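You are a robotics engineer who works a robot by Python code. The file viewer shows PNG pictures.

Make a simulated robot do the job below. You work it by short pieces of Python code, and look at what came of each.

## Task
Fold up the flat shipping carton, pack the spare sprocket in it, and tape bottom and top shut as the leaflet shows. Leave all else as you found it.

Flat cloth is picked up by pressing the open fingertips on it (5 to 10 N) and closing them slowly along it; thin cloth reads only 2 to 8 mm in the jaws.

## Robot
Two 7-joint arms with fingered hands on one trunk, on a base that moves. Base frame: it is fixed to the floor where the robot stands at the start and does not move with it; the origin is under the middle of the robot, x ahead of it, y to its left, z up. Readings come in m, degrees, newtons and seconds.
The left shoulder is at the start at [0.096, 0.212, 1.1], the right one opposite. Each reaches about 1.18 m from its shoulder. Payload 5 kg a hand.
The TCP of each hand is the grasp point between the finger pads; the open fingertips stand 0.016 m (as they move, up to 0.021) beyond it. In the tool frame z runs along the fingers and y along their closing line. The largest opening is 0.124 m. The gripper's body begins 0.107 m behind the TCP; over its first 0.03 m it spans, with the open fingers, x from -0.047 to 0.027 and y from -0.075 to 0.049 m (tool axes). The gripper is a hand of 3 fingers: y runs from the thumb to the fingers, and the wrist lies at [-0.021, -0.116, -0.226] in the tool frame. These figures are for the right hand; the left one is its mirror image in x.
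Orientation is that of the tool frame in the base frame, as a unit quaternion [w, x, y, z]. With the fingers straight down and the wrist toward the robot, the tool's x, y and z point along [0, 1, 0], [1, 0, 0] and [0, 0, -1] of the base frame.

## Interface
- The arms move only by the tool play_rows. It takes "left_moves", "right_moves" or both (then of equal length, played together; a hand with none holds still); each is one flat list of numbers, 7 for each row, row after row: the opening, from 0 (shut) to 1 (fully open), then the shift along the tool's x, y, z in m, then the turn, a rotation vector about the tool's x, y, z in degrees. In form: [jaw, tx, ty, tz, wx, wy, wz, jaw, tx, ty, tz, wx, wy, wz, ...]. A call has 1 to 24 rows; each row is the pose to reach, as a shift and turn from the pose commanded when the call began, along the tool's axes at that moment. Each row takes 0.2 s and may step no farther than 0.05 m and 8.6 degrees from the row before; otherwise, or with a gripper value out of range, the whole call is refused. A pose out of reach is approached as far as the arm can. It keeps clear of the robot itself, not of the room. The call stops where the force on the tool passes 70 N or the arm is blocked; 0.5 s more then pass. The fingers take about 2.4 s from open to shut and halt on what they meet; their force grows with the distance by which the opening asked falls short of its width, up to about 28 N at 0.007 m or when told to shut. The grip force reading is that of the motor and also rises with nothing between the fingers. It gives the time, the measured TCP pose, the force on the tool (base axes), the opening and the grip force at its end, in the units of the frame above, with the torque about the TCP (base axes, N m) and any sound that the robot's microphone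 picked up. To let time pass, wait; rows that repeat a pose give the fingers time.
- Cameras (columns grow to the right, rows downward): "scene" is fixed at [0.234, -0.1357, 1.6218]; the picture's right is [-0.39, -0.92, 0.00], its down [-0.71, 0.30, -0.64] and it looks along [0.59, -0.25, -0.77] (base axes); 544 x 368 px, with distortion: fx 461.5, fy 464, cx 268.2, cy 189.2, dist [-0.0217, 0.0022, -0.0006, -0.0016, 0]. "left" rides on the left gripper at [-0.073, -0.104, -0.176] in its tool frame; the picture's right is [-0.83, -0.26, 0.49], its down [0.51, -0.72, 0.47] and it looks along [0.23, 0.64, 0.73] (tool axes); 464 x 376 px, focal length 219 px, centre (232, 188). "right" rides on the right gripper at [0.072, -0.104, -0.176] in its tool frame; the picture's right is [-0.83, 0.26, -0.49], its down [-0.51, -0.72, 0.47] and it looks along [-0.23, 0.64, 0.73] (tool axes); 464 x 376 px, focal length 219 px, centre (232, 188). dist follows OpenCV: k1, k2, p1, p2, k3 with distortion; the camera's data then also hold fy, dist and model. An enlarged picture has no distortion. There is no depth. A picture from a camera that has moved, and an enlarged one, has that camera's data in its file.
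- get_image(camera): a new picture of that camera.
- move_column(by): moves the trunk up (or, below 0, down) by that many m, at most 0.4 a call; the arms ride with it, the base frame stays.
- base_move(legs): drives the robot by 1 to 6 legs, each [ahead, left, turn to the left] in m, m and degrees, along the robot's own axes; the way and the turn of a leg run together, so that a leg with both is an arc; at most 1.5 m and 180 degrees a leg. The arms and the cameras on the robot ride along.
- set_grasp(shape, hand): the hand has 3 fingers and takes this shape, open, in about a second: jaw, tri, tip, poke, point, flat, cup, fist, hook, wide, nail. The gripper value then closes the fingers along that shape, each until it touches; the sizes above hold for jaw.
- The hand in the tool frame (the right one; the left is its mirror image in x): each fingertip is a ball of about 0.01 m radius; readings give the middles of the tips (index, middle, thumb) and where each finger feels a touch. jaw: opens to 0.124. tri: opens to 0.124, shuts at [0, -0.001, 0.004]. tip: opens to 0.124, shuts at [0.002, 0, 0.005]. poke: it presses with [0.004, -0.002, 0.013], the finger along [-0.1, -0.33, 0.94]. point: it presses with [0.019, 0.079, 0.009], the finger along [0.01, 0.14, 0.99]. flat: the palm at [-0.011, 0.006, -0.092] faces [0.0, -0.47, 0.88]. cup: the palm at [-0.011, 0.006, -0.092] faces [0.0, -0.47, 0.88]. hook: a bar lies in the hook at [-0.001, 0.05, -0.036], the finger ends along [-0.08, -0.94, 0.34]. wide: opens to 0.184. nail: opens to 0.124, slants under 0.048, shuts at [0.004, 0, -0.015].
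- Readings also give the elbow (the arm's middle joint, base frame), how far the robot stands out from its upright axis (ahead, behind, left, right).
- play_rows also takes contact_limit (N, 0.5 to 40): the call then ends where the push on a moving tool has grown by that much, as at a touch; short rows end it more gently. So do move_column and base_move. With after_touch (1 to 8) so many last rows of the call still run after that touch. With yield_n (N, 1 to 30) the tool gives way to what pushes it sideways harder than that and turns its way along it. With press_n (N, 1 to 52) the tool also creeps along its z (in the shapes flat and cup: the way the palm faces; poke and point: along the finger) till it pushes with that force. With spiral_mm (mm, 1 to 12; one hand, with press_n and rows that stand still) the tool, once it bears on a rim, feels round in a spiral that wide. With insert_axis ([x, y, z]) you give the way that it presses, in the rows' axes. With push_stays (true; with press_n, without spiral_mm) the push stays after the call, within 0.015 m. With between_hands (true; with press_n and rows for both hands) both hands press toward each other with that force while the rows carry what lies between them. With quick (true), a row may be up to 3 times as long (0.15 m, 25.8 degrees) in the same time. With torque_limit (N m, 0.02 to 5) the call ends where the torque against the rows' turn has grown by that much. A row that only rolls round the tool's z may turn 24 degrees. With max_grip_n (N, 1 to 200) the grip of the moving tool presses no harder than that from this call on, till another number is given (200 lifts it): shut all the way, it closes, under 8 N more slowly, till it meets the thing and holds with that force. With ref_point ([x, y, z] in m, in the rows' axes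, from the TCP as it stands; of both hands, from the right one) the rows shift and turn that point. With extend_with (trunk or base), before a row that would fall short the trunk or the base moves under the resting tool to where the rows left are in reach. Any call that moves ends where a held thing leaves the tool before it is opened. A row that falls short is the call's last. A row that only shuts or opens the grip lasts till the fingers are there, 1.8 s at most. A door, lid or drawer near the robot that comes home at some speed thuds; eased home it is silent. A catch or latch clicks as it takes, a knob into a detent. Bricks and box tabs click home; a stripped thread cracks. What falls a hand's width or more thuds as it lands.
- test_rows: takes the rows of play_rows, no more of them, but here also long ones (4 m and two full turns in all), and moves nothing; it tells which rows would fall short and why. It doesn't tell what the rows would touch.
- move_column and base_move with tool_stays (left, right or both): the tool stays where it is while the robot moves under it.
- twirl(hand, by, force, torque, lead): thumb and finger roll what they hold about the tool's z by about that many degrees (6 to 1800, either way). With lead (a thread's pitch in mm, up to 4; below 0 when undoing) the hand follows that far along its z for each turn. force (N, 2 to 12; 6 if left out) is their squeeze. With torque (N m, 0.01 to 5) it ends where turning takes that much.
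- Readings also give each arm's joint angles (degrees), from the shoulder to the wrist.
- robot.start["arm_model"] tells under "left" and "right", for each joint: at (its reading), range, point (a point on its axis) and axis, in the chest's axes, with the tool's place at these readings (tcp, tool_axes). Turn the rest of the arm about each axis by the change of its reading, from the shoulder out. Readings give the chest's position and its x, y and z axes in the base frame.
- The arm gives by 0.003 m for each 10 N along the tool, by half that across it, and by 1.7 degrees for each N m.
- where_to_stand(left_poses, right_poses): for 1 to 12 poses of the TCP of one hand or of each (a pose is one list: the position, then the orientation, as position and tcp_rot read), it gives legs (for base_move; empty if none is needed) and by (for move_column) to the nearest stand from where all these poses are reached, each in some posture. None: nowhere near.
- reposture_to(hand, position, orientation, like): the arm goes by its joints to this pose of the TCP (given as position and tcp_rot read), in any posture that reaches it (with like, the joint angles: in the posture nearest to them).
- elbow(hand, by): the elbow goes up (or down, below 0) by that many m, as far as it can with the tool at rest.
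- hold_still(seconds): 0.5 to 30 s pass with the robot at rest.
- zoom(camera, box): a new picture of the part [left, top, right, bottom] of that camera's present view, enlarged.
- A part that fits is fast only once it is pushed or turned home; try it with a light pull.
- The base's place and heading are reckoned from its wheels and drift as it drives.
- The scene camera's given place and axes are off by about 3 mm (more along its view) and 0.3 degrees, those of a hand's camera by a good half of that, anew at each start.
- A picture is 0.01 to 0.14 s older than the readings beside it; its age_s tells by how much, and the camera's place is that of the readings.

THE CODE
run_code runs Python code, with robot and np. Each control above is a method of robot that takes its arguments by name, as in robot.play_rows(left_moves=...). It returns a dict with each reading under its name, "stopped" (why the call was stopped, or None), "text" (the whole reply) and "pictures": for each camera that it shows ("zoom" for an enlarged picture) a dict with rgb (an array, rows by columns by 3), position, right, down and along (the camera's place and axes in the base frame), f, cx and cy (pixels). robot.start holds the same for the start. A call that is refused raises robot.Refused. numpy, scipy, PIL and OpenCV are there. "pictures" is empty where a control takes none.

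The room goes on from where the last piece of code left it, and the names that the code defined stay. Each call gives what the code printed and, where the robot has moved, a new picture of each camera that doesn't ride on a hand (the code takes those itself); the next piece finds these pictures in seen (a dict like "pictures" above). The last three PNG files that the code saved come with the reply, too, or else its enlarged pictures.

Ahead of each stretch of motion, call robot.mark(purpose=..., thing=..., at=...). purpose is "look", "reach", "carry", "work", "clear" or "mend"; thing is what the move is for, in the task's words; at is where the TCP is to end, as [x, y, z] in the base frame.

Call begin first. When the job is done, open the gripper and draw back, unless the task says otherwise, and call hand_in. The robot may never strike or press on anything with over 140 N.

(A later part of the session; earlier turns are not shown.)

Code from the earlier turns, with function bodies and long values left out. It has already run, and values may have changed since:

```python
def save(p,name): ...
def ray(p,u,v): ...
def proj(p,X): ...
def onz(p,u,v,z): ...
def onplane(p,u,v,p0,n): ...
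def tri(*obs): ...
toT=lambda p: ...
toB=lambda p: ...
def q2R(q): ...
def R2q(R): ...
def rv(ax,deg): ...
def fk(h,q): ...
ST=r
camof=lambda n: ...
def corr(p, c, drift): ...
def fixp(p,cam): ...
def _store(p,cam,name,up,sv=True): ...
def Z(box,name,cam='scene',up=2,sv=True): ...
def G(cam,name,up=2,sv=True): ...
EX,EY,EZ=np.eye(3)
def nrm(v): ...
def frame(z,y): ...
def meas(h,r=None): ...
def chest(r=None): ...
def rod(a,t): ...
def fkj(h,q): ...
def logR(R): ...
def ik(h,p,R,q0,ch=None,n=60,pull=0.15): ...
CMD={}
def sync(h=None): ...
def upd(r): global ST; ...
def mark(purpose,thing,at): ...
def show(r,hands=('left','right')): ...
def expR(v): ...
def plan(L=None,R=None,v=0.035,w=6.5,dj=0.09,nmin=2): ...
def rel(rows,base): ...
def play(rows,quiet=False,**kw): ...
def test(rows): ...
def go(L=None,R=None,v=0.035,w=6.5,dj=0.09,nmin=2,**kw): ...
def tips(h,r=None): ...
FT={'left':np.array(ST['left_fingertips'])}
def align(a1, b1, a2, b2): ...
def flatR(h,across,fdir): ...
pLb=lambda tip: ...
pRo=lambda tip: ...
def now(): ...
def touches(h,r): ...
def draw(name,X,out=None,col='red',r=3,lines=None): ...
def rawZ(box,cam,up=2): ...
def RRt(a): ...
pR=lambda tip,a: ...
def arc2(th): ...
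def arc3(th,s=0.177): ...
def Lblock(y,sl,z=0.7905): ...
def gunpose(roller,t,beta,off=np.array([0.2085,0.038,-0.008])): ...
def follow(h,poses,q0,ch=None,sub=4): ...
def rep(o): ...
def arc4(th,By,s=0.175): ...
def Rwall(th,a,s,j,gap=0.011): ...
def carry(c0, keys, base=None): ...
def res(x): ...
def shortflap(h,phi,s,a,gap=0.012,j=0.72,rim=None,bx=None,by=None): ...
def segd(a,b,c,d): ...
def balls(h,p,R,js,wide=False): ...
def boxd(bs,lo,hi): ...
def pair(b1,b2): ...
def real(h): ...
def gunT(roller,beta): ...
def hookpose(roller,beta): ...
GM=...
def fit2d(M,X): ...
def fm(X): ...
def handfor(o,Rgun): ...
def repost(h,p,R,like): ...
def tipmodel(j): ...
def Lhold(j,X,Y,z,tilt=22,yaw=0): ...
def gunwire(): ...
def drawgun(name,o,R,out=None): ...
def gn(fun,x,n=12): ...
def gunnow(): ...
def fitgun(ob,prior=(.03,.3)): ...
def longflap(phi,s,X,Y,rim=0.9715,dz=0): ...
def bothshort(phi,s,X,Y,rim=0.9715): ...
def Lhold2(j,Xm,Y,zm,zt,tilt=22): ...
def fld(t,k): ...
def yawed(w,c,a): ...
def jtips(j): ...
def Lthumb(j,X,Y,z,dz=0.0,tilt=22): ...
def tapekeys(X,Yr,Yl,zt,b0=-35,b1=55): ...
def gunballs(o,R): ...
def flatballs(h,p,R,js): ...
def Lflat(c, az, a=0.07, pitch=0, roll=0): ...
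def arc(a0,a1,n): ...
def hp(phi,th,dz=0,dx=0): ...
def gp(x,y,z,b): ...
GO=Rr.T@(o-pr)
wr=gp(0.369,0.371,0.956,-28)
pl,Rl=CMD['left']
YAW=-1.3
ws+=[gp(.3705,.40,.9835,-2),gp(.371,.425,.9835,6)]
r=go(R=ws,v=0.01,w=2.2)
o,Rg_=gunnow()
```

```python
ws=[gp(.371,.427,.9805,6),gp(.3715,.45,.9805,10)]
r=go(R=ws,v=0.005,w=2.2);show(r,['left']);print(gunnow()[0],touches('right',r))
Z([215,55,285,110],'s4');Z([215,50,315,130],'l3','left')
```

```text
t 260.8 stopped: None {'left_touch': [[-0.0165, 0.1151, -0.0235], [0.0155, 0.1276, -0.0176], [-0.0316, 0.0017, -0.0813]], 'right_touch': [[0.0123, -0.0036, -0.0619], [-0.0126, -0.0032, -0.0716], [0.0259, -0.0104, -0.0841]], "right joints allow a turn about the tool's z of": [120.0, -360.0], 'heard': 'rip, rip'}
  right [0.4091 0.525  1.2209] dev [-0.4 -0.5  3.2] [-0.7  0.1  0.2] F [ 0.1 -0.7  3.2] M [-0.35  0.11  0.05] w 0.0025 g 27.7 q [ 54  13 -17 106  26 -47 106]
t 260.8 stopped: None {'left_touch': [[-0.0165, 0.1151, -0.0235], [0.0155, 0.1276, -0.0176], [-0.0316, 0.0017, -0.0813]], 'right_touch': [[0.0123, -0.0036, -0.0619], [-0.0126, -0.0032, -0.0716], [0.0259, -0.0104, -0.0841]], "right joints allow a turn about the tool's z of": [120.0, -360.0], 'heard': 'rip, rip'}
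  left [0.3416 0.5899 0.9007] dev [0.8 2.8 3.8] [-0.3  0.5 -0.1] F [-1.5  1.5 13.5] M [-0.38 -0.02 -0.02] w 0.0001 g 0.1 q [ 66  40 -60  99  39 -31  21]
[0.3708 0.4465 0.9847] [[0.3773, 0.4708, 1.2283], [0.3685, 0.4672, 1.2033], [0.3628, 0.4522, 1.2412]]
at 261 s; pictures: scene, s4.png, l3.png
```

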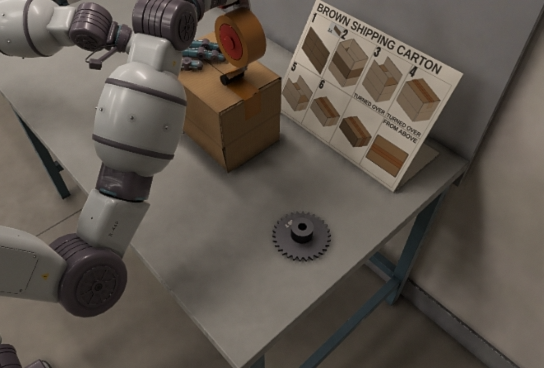

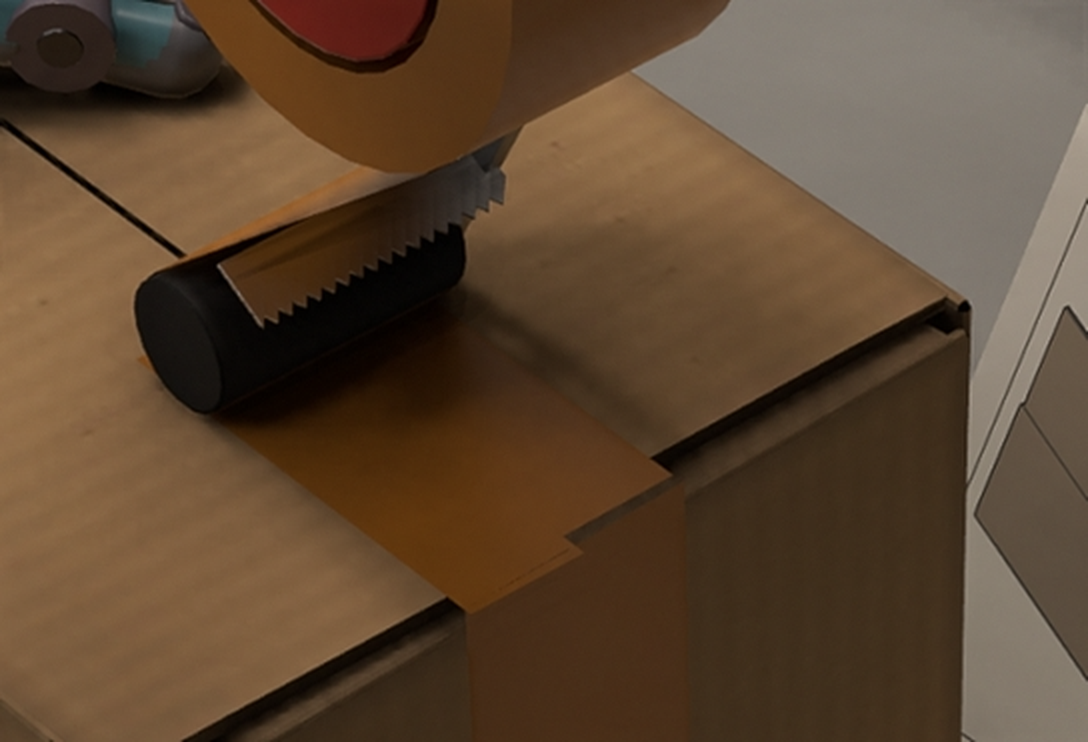

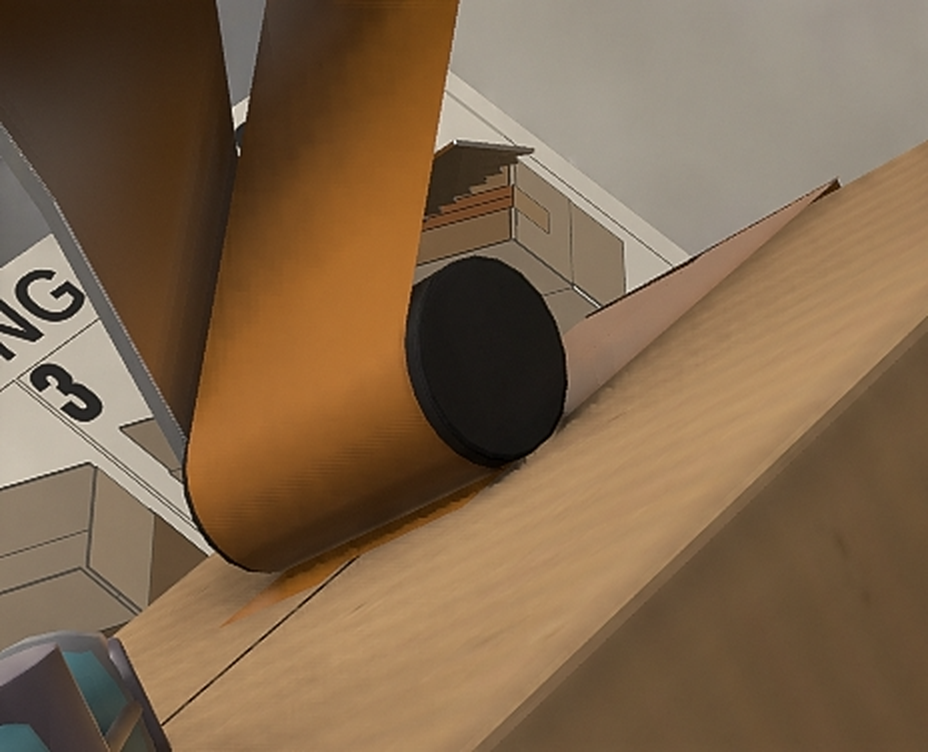

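```python
K=[((.372,.50,.985),16),((.373,.55,.985),24),((.374,.60,.985),32),((.375,.640,.985),38),((.375,.653,.97),44),((.375,.653,.92),48),((.375,.66,.91),35),((.375,.665,.90),15)]
poses=[handfor(o,rv(EZ,YAW)@gunT(0,b)) for o,b in K]
oR=follow('right',[meas('right')]+poses,ST['right_joint angles'])[1:];rep(oR)
BR=[balls('right',p,R_,x[3]) for (p,R_),x in zip(poses,oR)]
for az,Y,pit in [(-40,.545,-14),(-40,.57,-14),(-45,.55,-18),(-50,.55,-14)]:
    p,R_=Lflat([.373-.067,Y,.9735],az,0.0,pit,-6);o=follow('left',[meas('left'),(p,R_)],ST['left_joint angles'],sub=8)[-1]
    bl=flatballs('left',p,R_,o[3])
    print(az,Y,pit,o[0].round(0),'wr',o[3][5].round(2),[int(1000*pair(bl,b)) for b in BR],(FT['left']@R_.T+p).round(4).tolist())
```

```text
[ 57.  10. -24. 105.  16. -50. 110.] err 0.000 m 33 elb [-0.1   0.28  0.94] wr [0.2  0.46 1.21]
     [ 61.   8. -33. 101.   7. -53. 113.] err 0.000 m 30 elb [-0.08  0.31  0.96] wr [0.2  0.55 1.22]
     [ 67.   5. -42.  96.   1. -57. 117.] err 0.000 m 27 elb [-0.05  0.34  0.99] wr [0.2  0.63 1.22]
     [ 71.   2. -49.  90.  -3. -59. 120.] err 0.000 m 24 elb [-0.02  0.36  1.02] wr [0.2  0.69 1.21]
     [ 73.   1. -55.  86.  -4. -60. 120.] err 0.000 m 23 elb [-0.01  0.38  1.03] wr [0.2  0.73 1.19]
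     [ 71.  -0. -57.  82.  -8. -58. 121.] err 0.000 m 22 elb [-0.03  0.38  1.01] wr [0.2  0.74 1.14]
     [ 66.   1. -50.  87.  -8. -52. 124.] err 0.000 m 23 elb [-0.05  0.37  0.98] wr [0.2  0.7  1.14]
     [ 56.   1. -36.  93.  -5. -41. 126.] err 0.000 m 23 elb [-0.1   0.37  0.93] wr [0.2  0.62 1.13]
-40 0.545 -14 [ 42.  41. -45. 109.  26. -15.  24.] wr [0.08 0.77 0.97] [156, 125, 105, 95, 82, 46, 52, 51] [[0.2894, 0.5399, 0.983], [0.3201, 0.555, 0.9843], [0.2248, 0.5503, 0.9752]]
-40 0.57 -14 [ 42.  44. -45. 109.  29. -13.  23.] wr [0.08 0.79 0.97] [165, 136, 114, 101, 88, 51, 56, 62] [[0.2894, 0.5649, 0.983], [0.3201, 0.58, 0.9843], [0.2248, 0.5753, 0.9752]]
-45 0.55 -18 [ 49.  46. -54. 105.  38.  -3.  17.] wr [0.11 0.79 0.94] [161, 135, 114, 104, 95, 63, 66, 64] [[0.2886, 0.5468, 0.9823], [0.3204, 0.5593, 0.9846], [0.2256, 0.5624, 0.9706]]
-50 0.55 -14 [ 65.  51. -73. 104.  56.   1.   8.] wr [0.13 0.81 0.97] [160, 135, 114, 102, 92, 60, 61, 64] [[0.2888, 0.5479, 0.983], [0.3217, 0.5574, 0.9843], [0.2269, 0.5694, 0.9752]]
at 261 s; pictures: none, as the robot has not moved
```

```python
pl,Rl=CMD['left'];ca=np.array([.306,.55,.9735])
wl=[(pl+[-.006,0,.017],Rl,1.),(*Lflat(ca+[.025,-.005,.013],-40,0,-5,-3),1.),(*Lflat(ca+[0,0,.007],-40,0,-14,-6),1.),(*Lflat(ca+[0,0,-.008],-40,0,-14,-6),1.)]
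wr=[gp(.3715,.451,.979,10)]
rows=plan(L=wl,R=wr,v=0.015,w=3);test(rows)
mark('work','carton, held still for the tape',wl[-1][0])
r=play(rows);print(tips('left'),touches('left',r),gunnow()[0])
Z([150,20,300,130],'s4');G('left','l1')
```

```text
test 12 rows: every row is in reach
left fingertips at the last pose, as now bent (base frame): [[1.135, -0.29, 0.97], [1.159, -0.314, 0.97], [1.127, -0.228, 0.962]]
right fingertips at the last pose, as now bent (base frame): [[1.1, -0.394, 1.224], [1.093, -0.388, 1.198], [1.087, -0.47, 1.258]]
t 263.7 stopped: None {'left_touch': [[-0.0155, 0.1118, -0.0291], [0.0176, 0.0874, -0.0566], None], 'right_touch': [[0.0116, -0.0039, -0.0624], [-0.0125, -0.0026, -0.0728], [0.0256, -0.01, -0.0836]], "left joints allow a turn about the tool's z of": [280.0, -160.0], "right joints allow a turn about the tool's z of": [120.0, -360.0]}
  left [0.2428 0.5977 0.8758] dev [0.4 3.3 3.7] [ 0.1 -0.4  0.1] F [-0.  -1.8 10.2] M [ 0.04 -0.3  -0.03] w 0.0001 g 0.0 q [ 43  43 -47 109  22 -13  30]
  right [0.4112 0.5281 1.2204] dev [1.6 1.6 4.2] [-1.   0.3  0.1] F [-0.1 -0.4  5.7] M [-0.52  0.26  0.01] w 0.0025 g 27.9 q [ 54  13 -17 106  26 -48 106]
[[0.2895 0.5471 0.9822]
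 [0.3203 0.5633 0.984 ]
 [0.2242 0.5579 0.9704]] [[0.286, 0.5514, 0.9737], [0.2806, 0.6006, 0.9744], None] [0.3719 0.4485 0.9847]
at 264 s; pictures: scene, s4.png, l1.png
```

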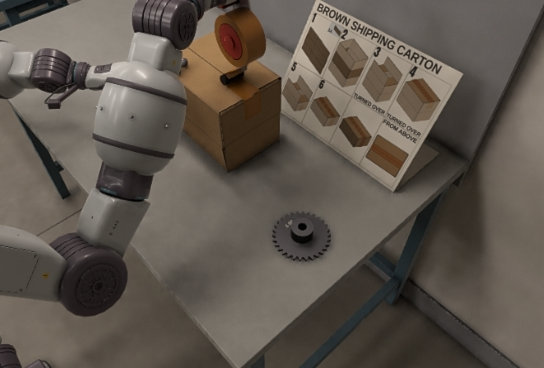

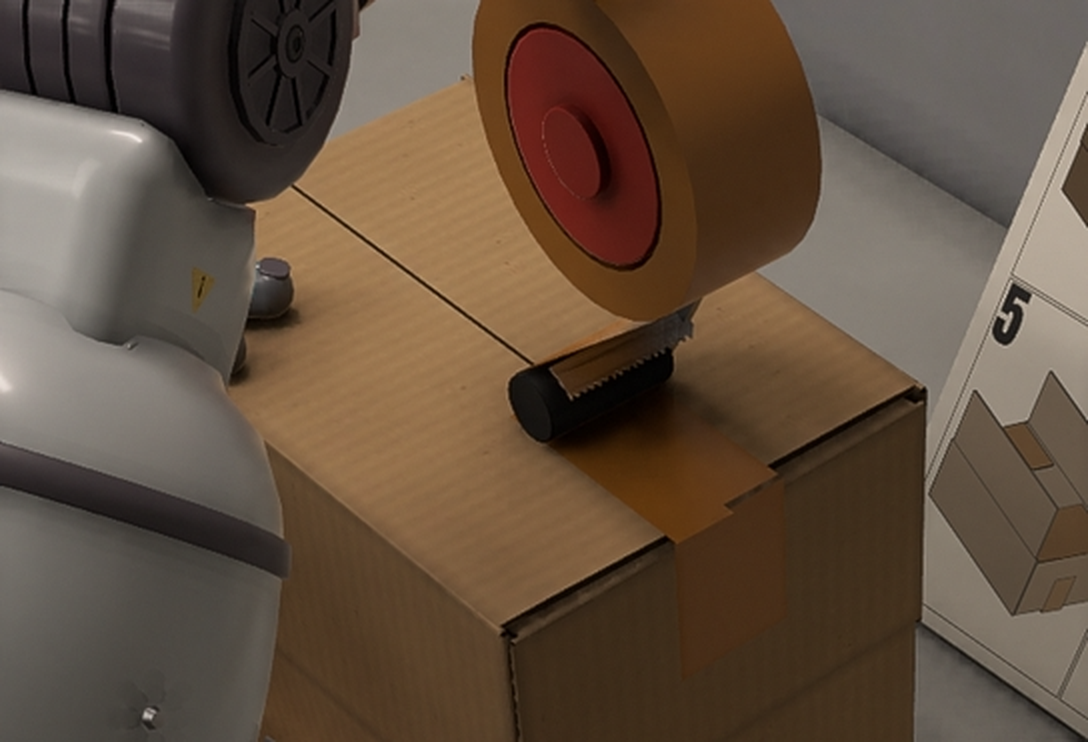

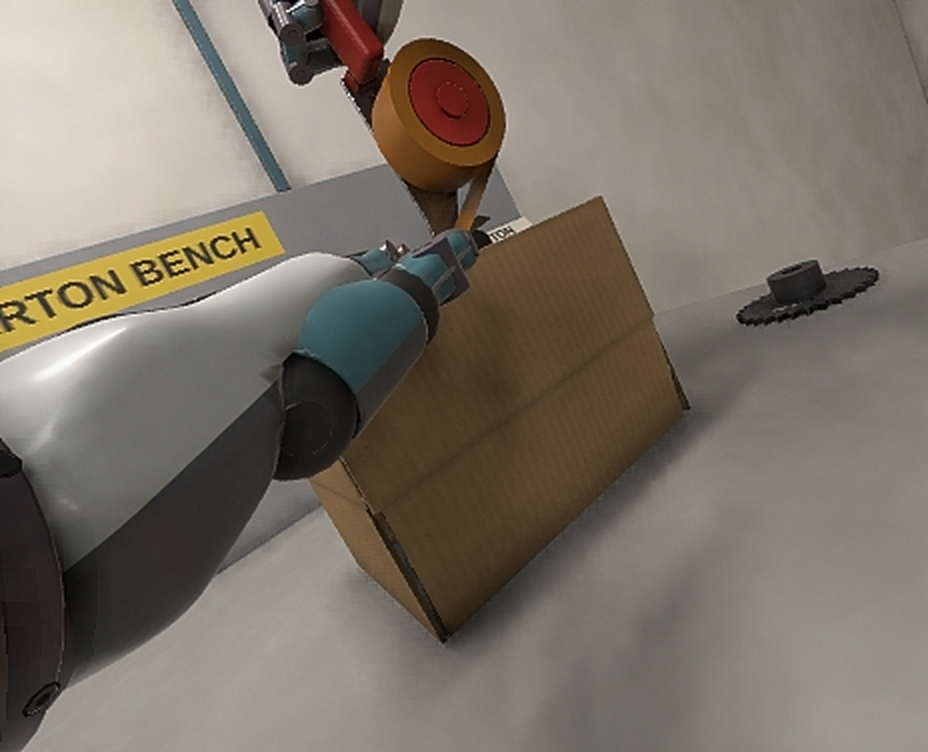

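```python
CR,CT=np.radians(1.5),0.00035
def gf(x,y,z,b,Fy,Fz):
    p_,R_,j_=gp(x,y,z,b);F=np.array([0,Fy,Fz]);r_=np.array([x,y,z])-p_;th=CR*np.cross(r_,F)*[1,0,0]
    return (p_-CT*F,expR(-th)@R_,0.0)
w=gf(.3719,.4485,.9847,9,-.4,9.7);print(w[0],CMD['right'][0],w[0]+w[1]@GO,CMD['right'][0]+CMD['right'][1]@GO)
def sx(y): return .3687+(y-.3785)*.027
ws=[gf(sx(y),y,.9843,b,0,f) for y,b,f in [(.50,13,9),(.56,18,8.5),(.605,24,8),(.628,29,7.5)]]
rows=plan(R=ws,v=0.016,w=2.5);test(rows)
mark('work','tape on the bottom seam',ws[-1][0])
r=play(rows);show(r,['left']);print(gunnow()[0],touches('right',r))
Z([120,0,300,120],'s4');G('left','l1');G('right','r1')
```

```text
[0.4098 0.52   1.2198] [0.4095 0.5265 1.2162] [0.3719 0.4536 0.9799] [0.3715 0.451  0.979 ]
test 18 rows: every row is in reach
right fingertips at the last pose, as now bent (base frame): [[1.341, -0.314, 1.203], [1.327, -0.311, 1.18], [1.339, -0.387, 1.247]]
t 267.8 stopped: None {'left_touch': [[-0.0149, 0.1108, -0.0219], [0.0178, 0.0831, -0.0512], None], 'right_touch': [[0.0127, -0.0047, -0.0619], [-0.0119, -0.0032, -0.0722], [0.0258, -0.0096, -0.0841]], "right joints allow a turn about the tool's z of": [120.0, -340.0], 'heard': 'rip, rip, rip'}
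  right [0.4141 0.7757 1.1846] dev [-1.  -0.8  3.5] [-1.2  0.3  0.1] F [-0.4 -0.5  2.6] M [-0.37  0.18 -0.01] w 0.0024 g 27.7 q [ 69   5 -45  94   0 -55 124]
t 267.8 stopped: None {'left_touch': [[-0.0149, 0.1108, -0.0219], [0.0178, 0.0831, -0.0512], None], 'right_touch': [[0.0127, -0.0047, -0.0619], [-0.0119, -0.0032, -0.0722], [0.0258, -0.0096, -0.0841]], "right joints allow a turn about the tool's z of": [120.0, -340.0], 'heard': 'rip, rip, rip'}
  left [0.2432 0.5978 0.8811] dev [0.9 3.4 9. ] [ 0.  -1.3  0. ] F [ 1.2 -0.9 19.5] M [-0.03 -0.74 -0.02] w 0.119 g 0.0 q [ 43  43 -47 109  21 -13  30]
[0.3736 0.6286 0.9843] [[0.3816, 0.7271, 1.2091], [0.3733, 0.715, 1.1868], [0.3689, 0.7123, 1.2265]]
at 268 s; pictures: scene, s4.png, l1.png, r1.png
```

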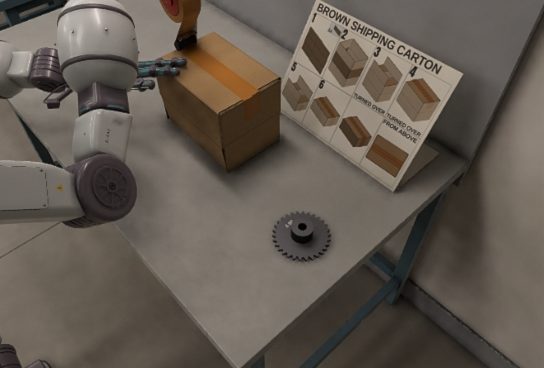

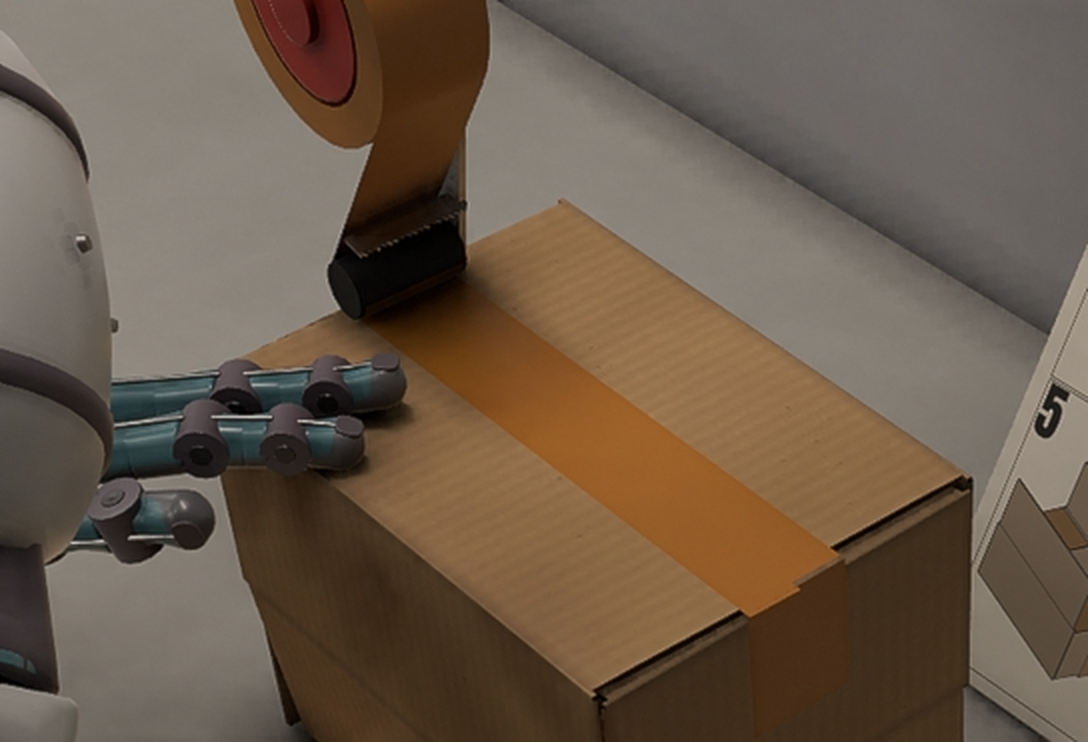

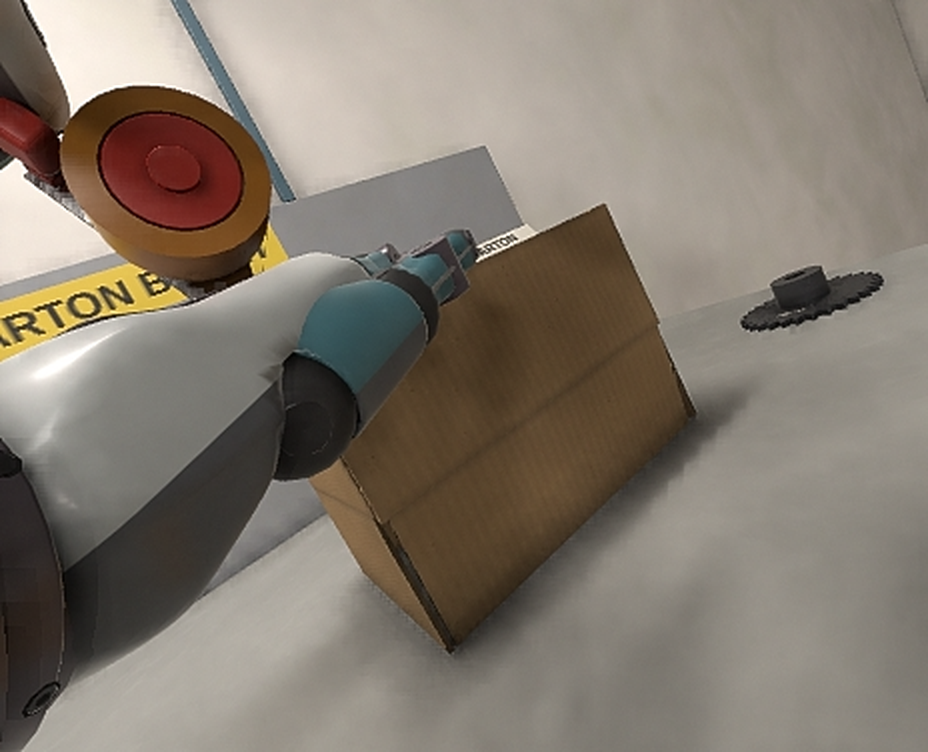

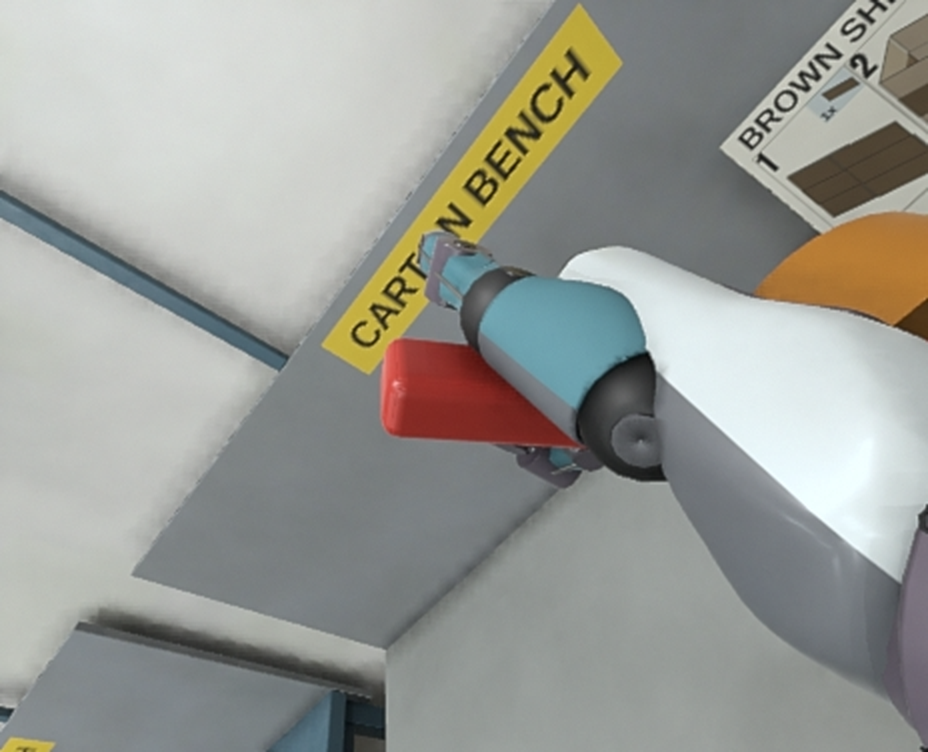

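```python
Z([160,15,230,70],'s3');o,Rg_=gunnow();drawgun('s3',o,Rg_,'s5');drawgun('l1',o,Rg_,'l5');print(tips('left'))
```

```text
[[0.2875 0.5483 0.9814]
 [0.3193 0.5636 0.9864]
 [0.223  0.5582 0.9755]]
at 268 s; pictures: s3.png, s5.png, l5.png
```

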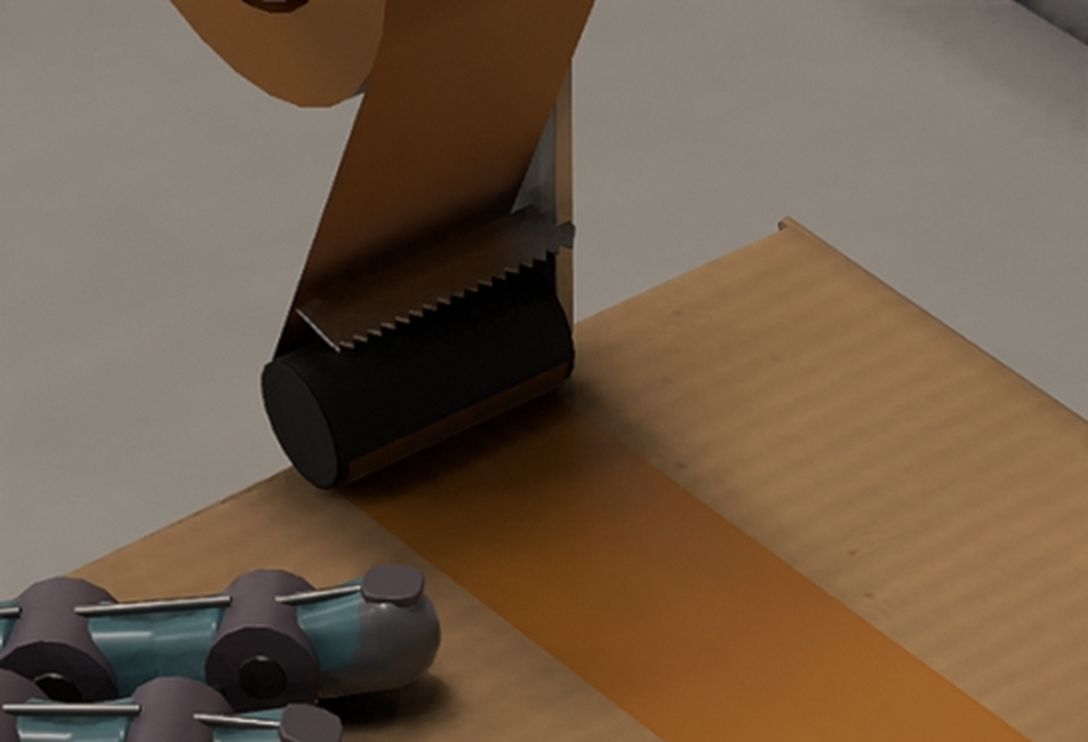

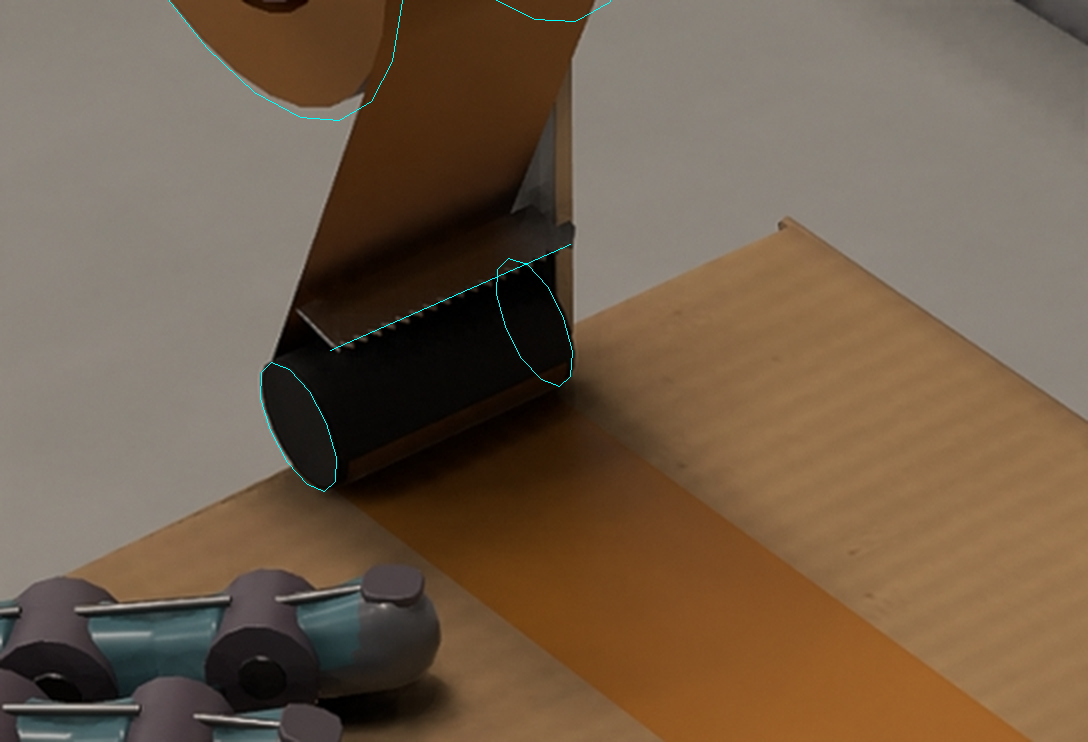

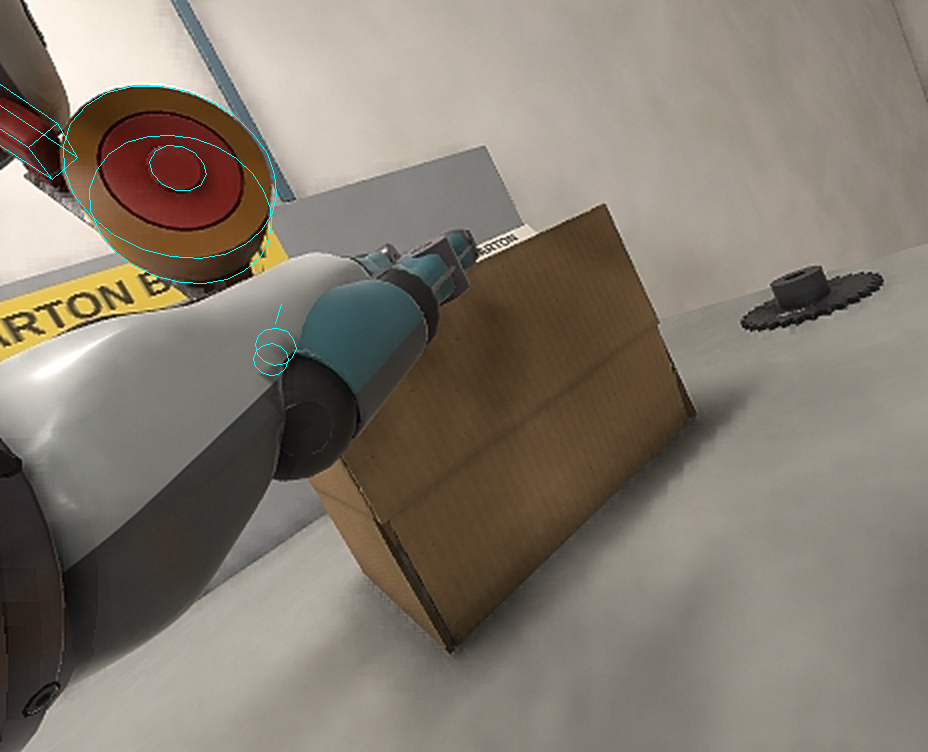

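```python
print(onz('s3',580,322,.9725),onz('s3',780,228,.9725),onz('s3',70,575,.9725),onz('s3',786,217,.9725))
YL=0.641;X=0.3755;YAW=-0.5
ws=[gf(X,YL-.004,.9843,33,.5,7.5),gf(X,YL+.004,.9822,38,3,6),gf(X,YL+.0095,.9765,44,5,3.2),gf(X,YL+.012,.966,50,5.5,.5),gf(X,YL+.012,.945,55,5.5,0),gf(X,YL+.012,.918,56,5.5,0)]
rows=plan(R=ws,v=0.008,w=2);test(rows)
mark('work','tape on the bottom seam',ws[-1][0])
r=play(rows);show(r,['left']);print(gunnow()[0],touches('right',r))
Z([120,0,300,120],'s4');G('left','l1');o,Rg_=gunnow();drawgun('l1',o,Rg_,'l5')
```

```text
[0.4157 0.6386 0.9725] [0.4632 0.6386 0.9725] [0.2993 0.6351 0.9725] [0.4664 0.6409 0.9725]
test 26 rows: every row is in reach
right fingertips at the last pose, as now bent (base frame): [[1.448, -0.276, 1.069], [1.424, -0.275, 1.055], [1.47, -0.34, 1.119]]
t 274.1 stopped: None {'left_touch': [[-0.0162, 0.1118, -0.0248], [0.0184, 0.085, -0.0541], None], 'right_touch': [[0.0128, -0.005, -0.0624], [-0.012, -0.0039, -0.0718], [0.0265, -0.0078, -0.0829]], "right joints allow a turn about the tool's z of": [110.0, -360.0]}
  right [0.4142 0.8755 1.0303] dev [0.4 1.1 2.4] [ 0.2 -0.1  0.1] F [-0.9 -0.2 -4.8] M [ 0.64 -0.17  0.06] w 0.002 g 28.1 q [ 74  -1 -63  79  -7 -60 118]
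t 274.1 stopped: None {'left_touch': [[-0.0162, 0.1118, -0.0248], [0.0184, 0.085, -0.0541], None], 'right_touch': [[0.0128, -0.005, -0.0624], [-0.012, -0.0039, -0.0718], [0.0265, -0.0078, -0.0829]], "right joints allow a turn about the tool's z of": [110.0, -360.0]}
  left [0.2436 0.5972 0.8776] dev [1.3 2.7 5.5] [-0.3 -0.8  0.1] F [-0.8 -0.  14.6] M [-0.28 -0.66  0.05] w 0.0 g 0.1 q [ 43  43 -46 109  22 -13  30]
[0.3764 0.6508 0.923 ] [[0.3818, 0.8436, 1.0752], [0.3737, 0.823, 1.0605], [0.3718, 0.839, 1.0974]]
at 274 s; pictures: scene, s4.png, l1.png, l5.png
```

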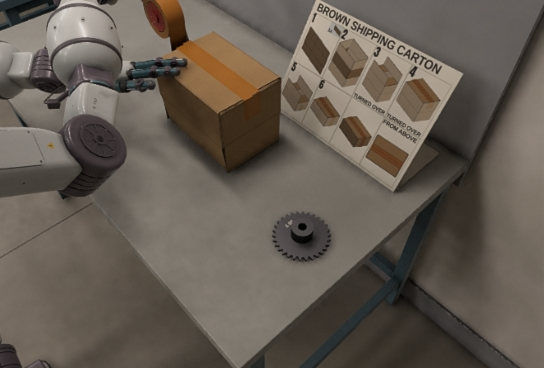

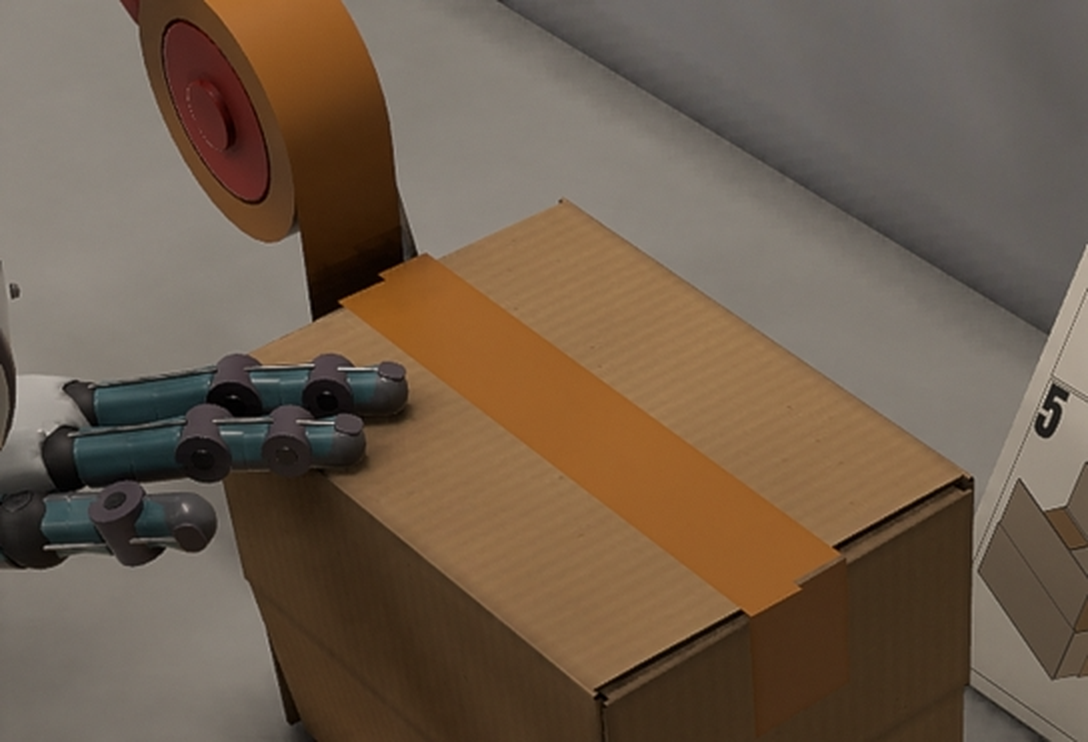

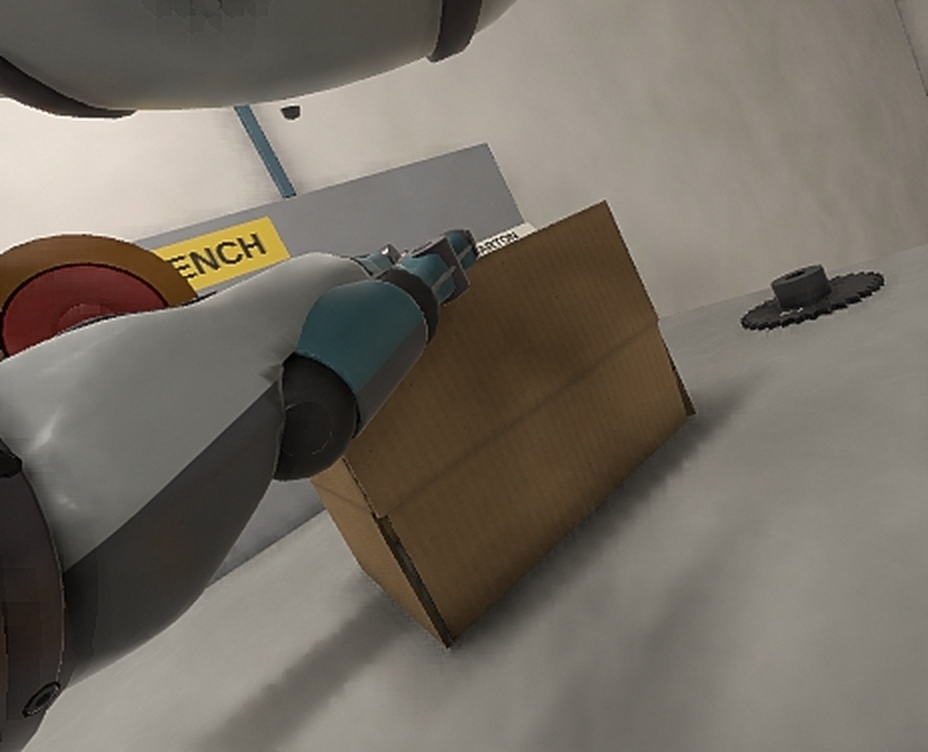

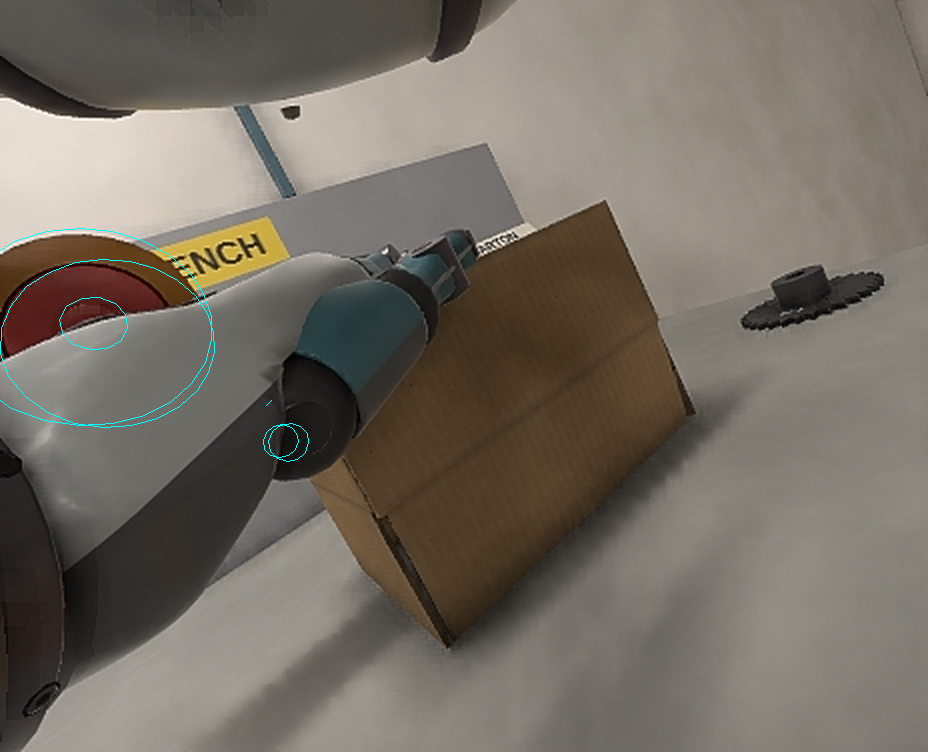

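```python
Z([125,0,205,60],'s3');G('right','r1');Z([0,105,110,190],'l3','left')
o,Rg_=gunnow();drawgun('s3',o,Rg_,'s5');drawgun('r1',o,Rg_,'r5');drawgun('l3',o,Rg_,'l5')
```

```text
at 274 s; pictures: s5.png, r5.png, l5.png
```

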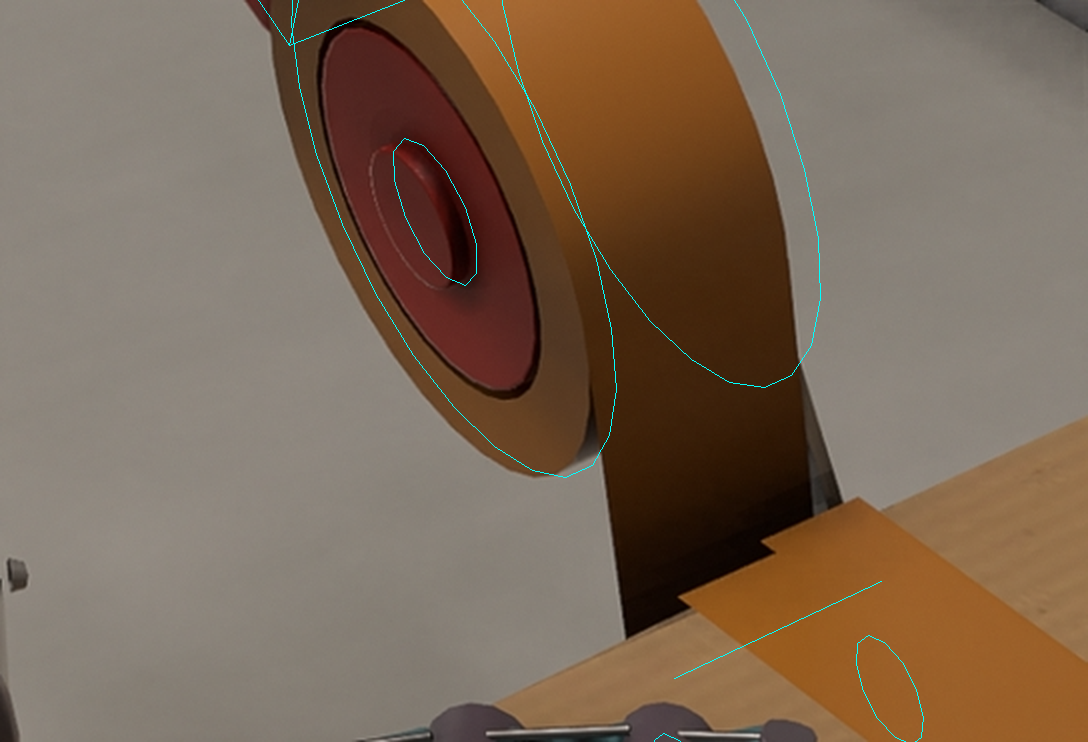

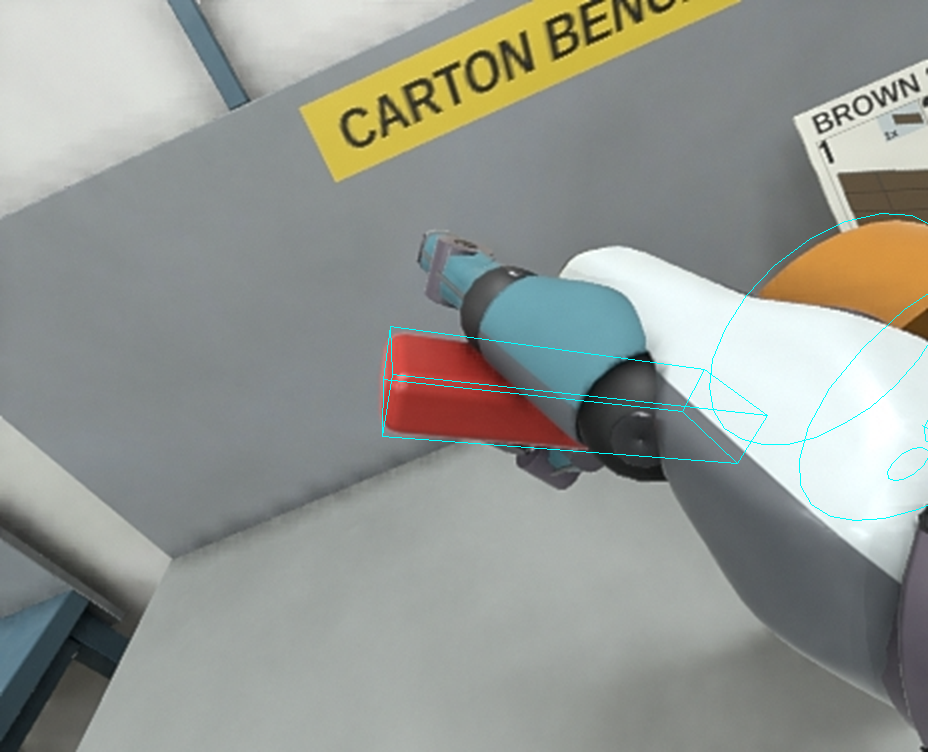

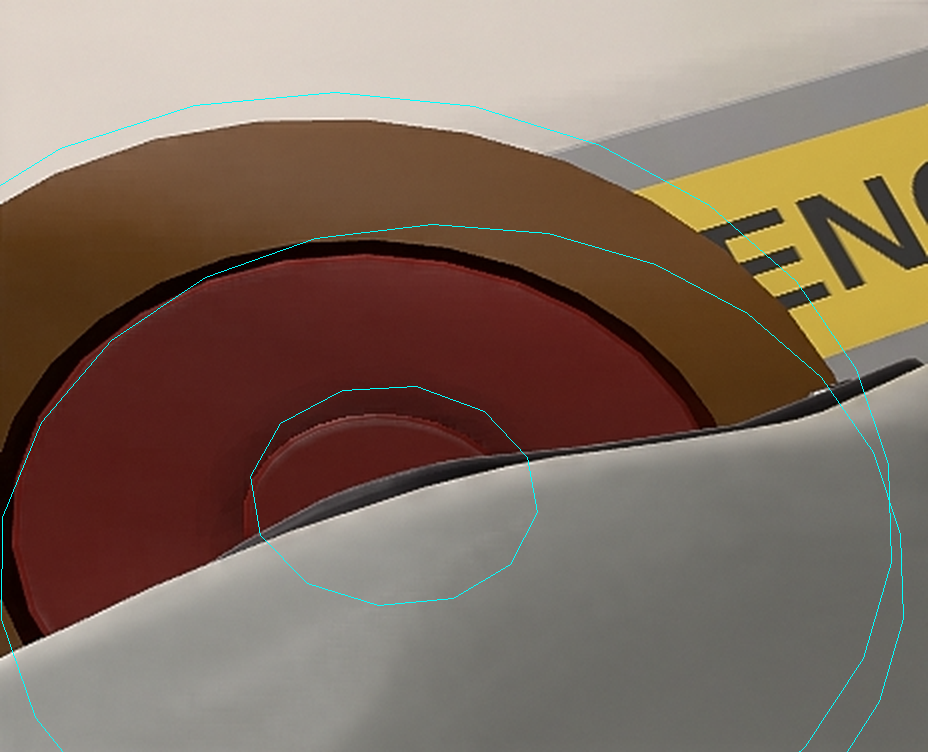

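```python
o0,R0_=gunnow();ue=proj('r1',o0+R0_@GM['end']);ue=np.ravel(ue);print(ue)
o,Rg_=fitgun([('hub','s3',411,217),('hub','l3',381,527),('end','r1',ue[0]+1,ue[1]-1)],prior=(.02,.05))
print(o0,o,Rg_.round(3),'beta',np.degrees(np.arctan2(-Rg_[1,0],-Rg_[2,0])))
drawgun('s3',o,Rg_,'s5');drawgun('l3',o,Rg_,'l5')
```

```text
[387.1035 377.4523]
shift [-0.0073  0.0025 -0.0033] turn [ 0.1  1.  -2.8] res mm [1.5 1.1 0.5]
[0.3764 0.6508 0.923 ] [0.3691 0.6533 0.9197] [[-0.055  0.018  0.998]
 [-0.833  0.551 -0.055]
 [-0.551 -0.835 -0.015]] beta 56.5322847085476
at 274 s; pictures: s5.png, l5.png
```

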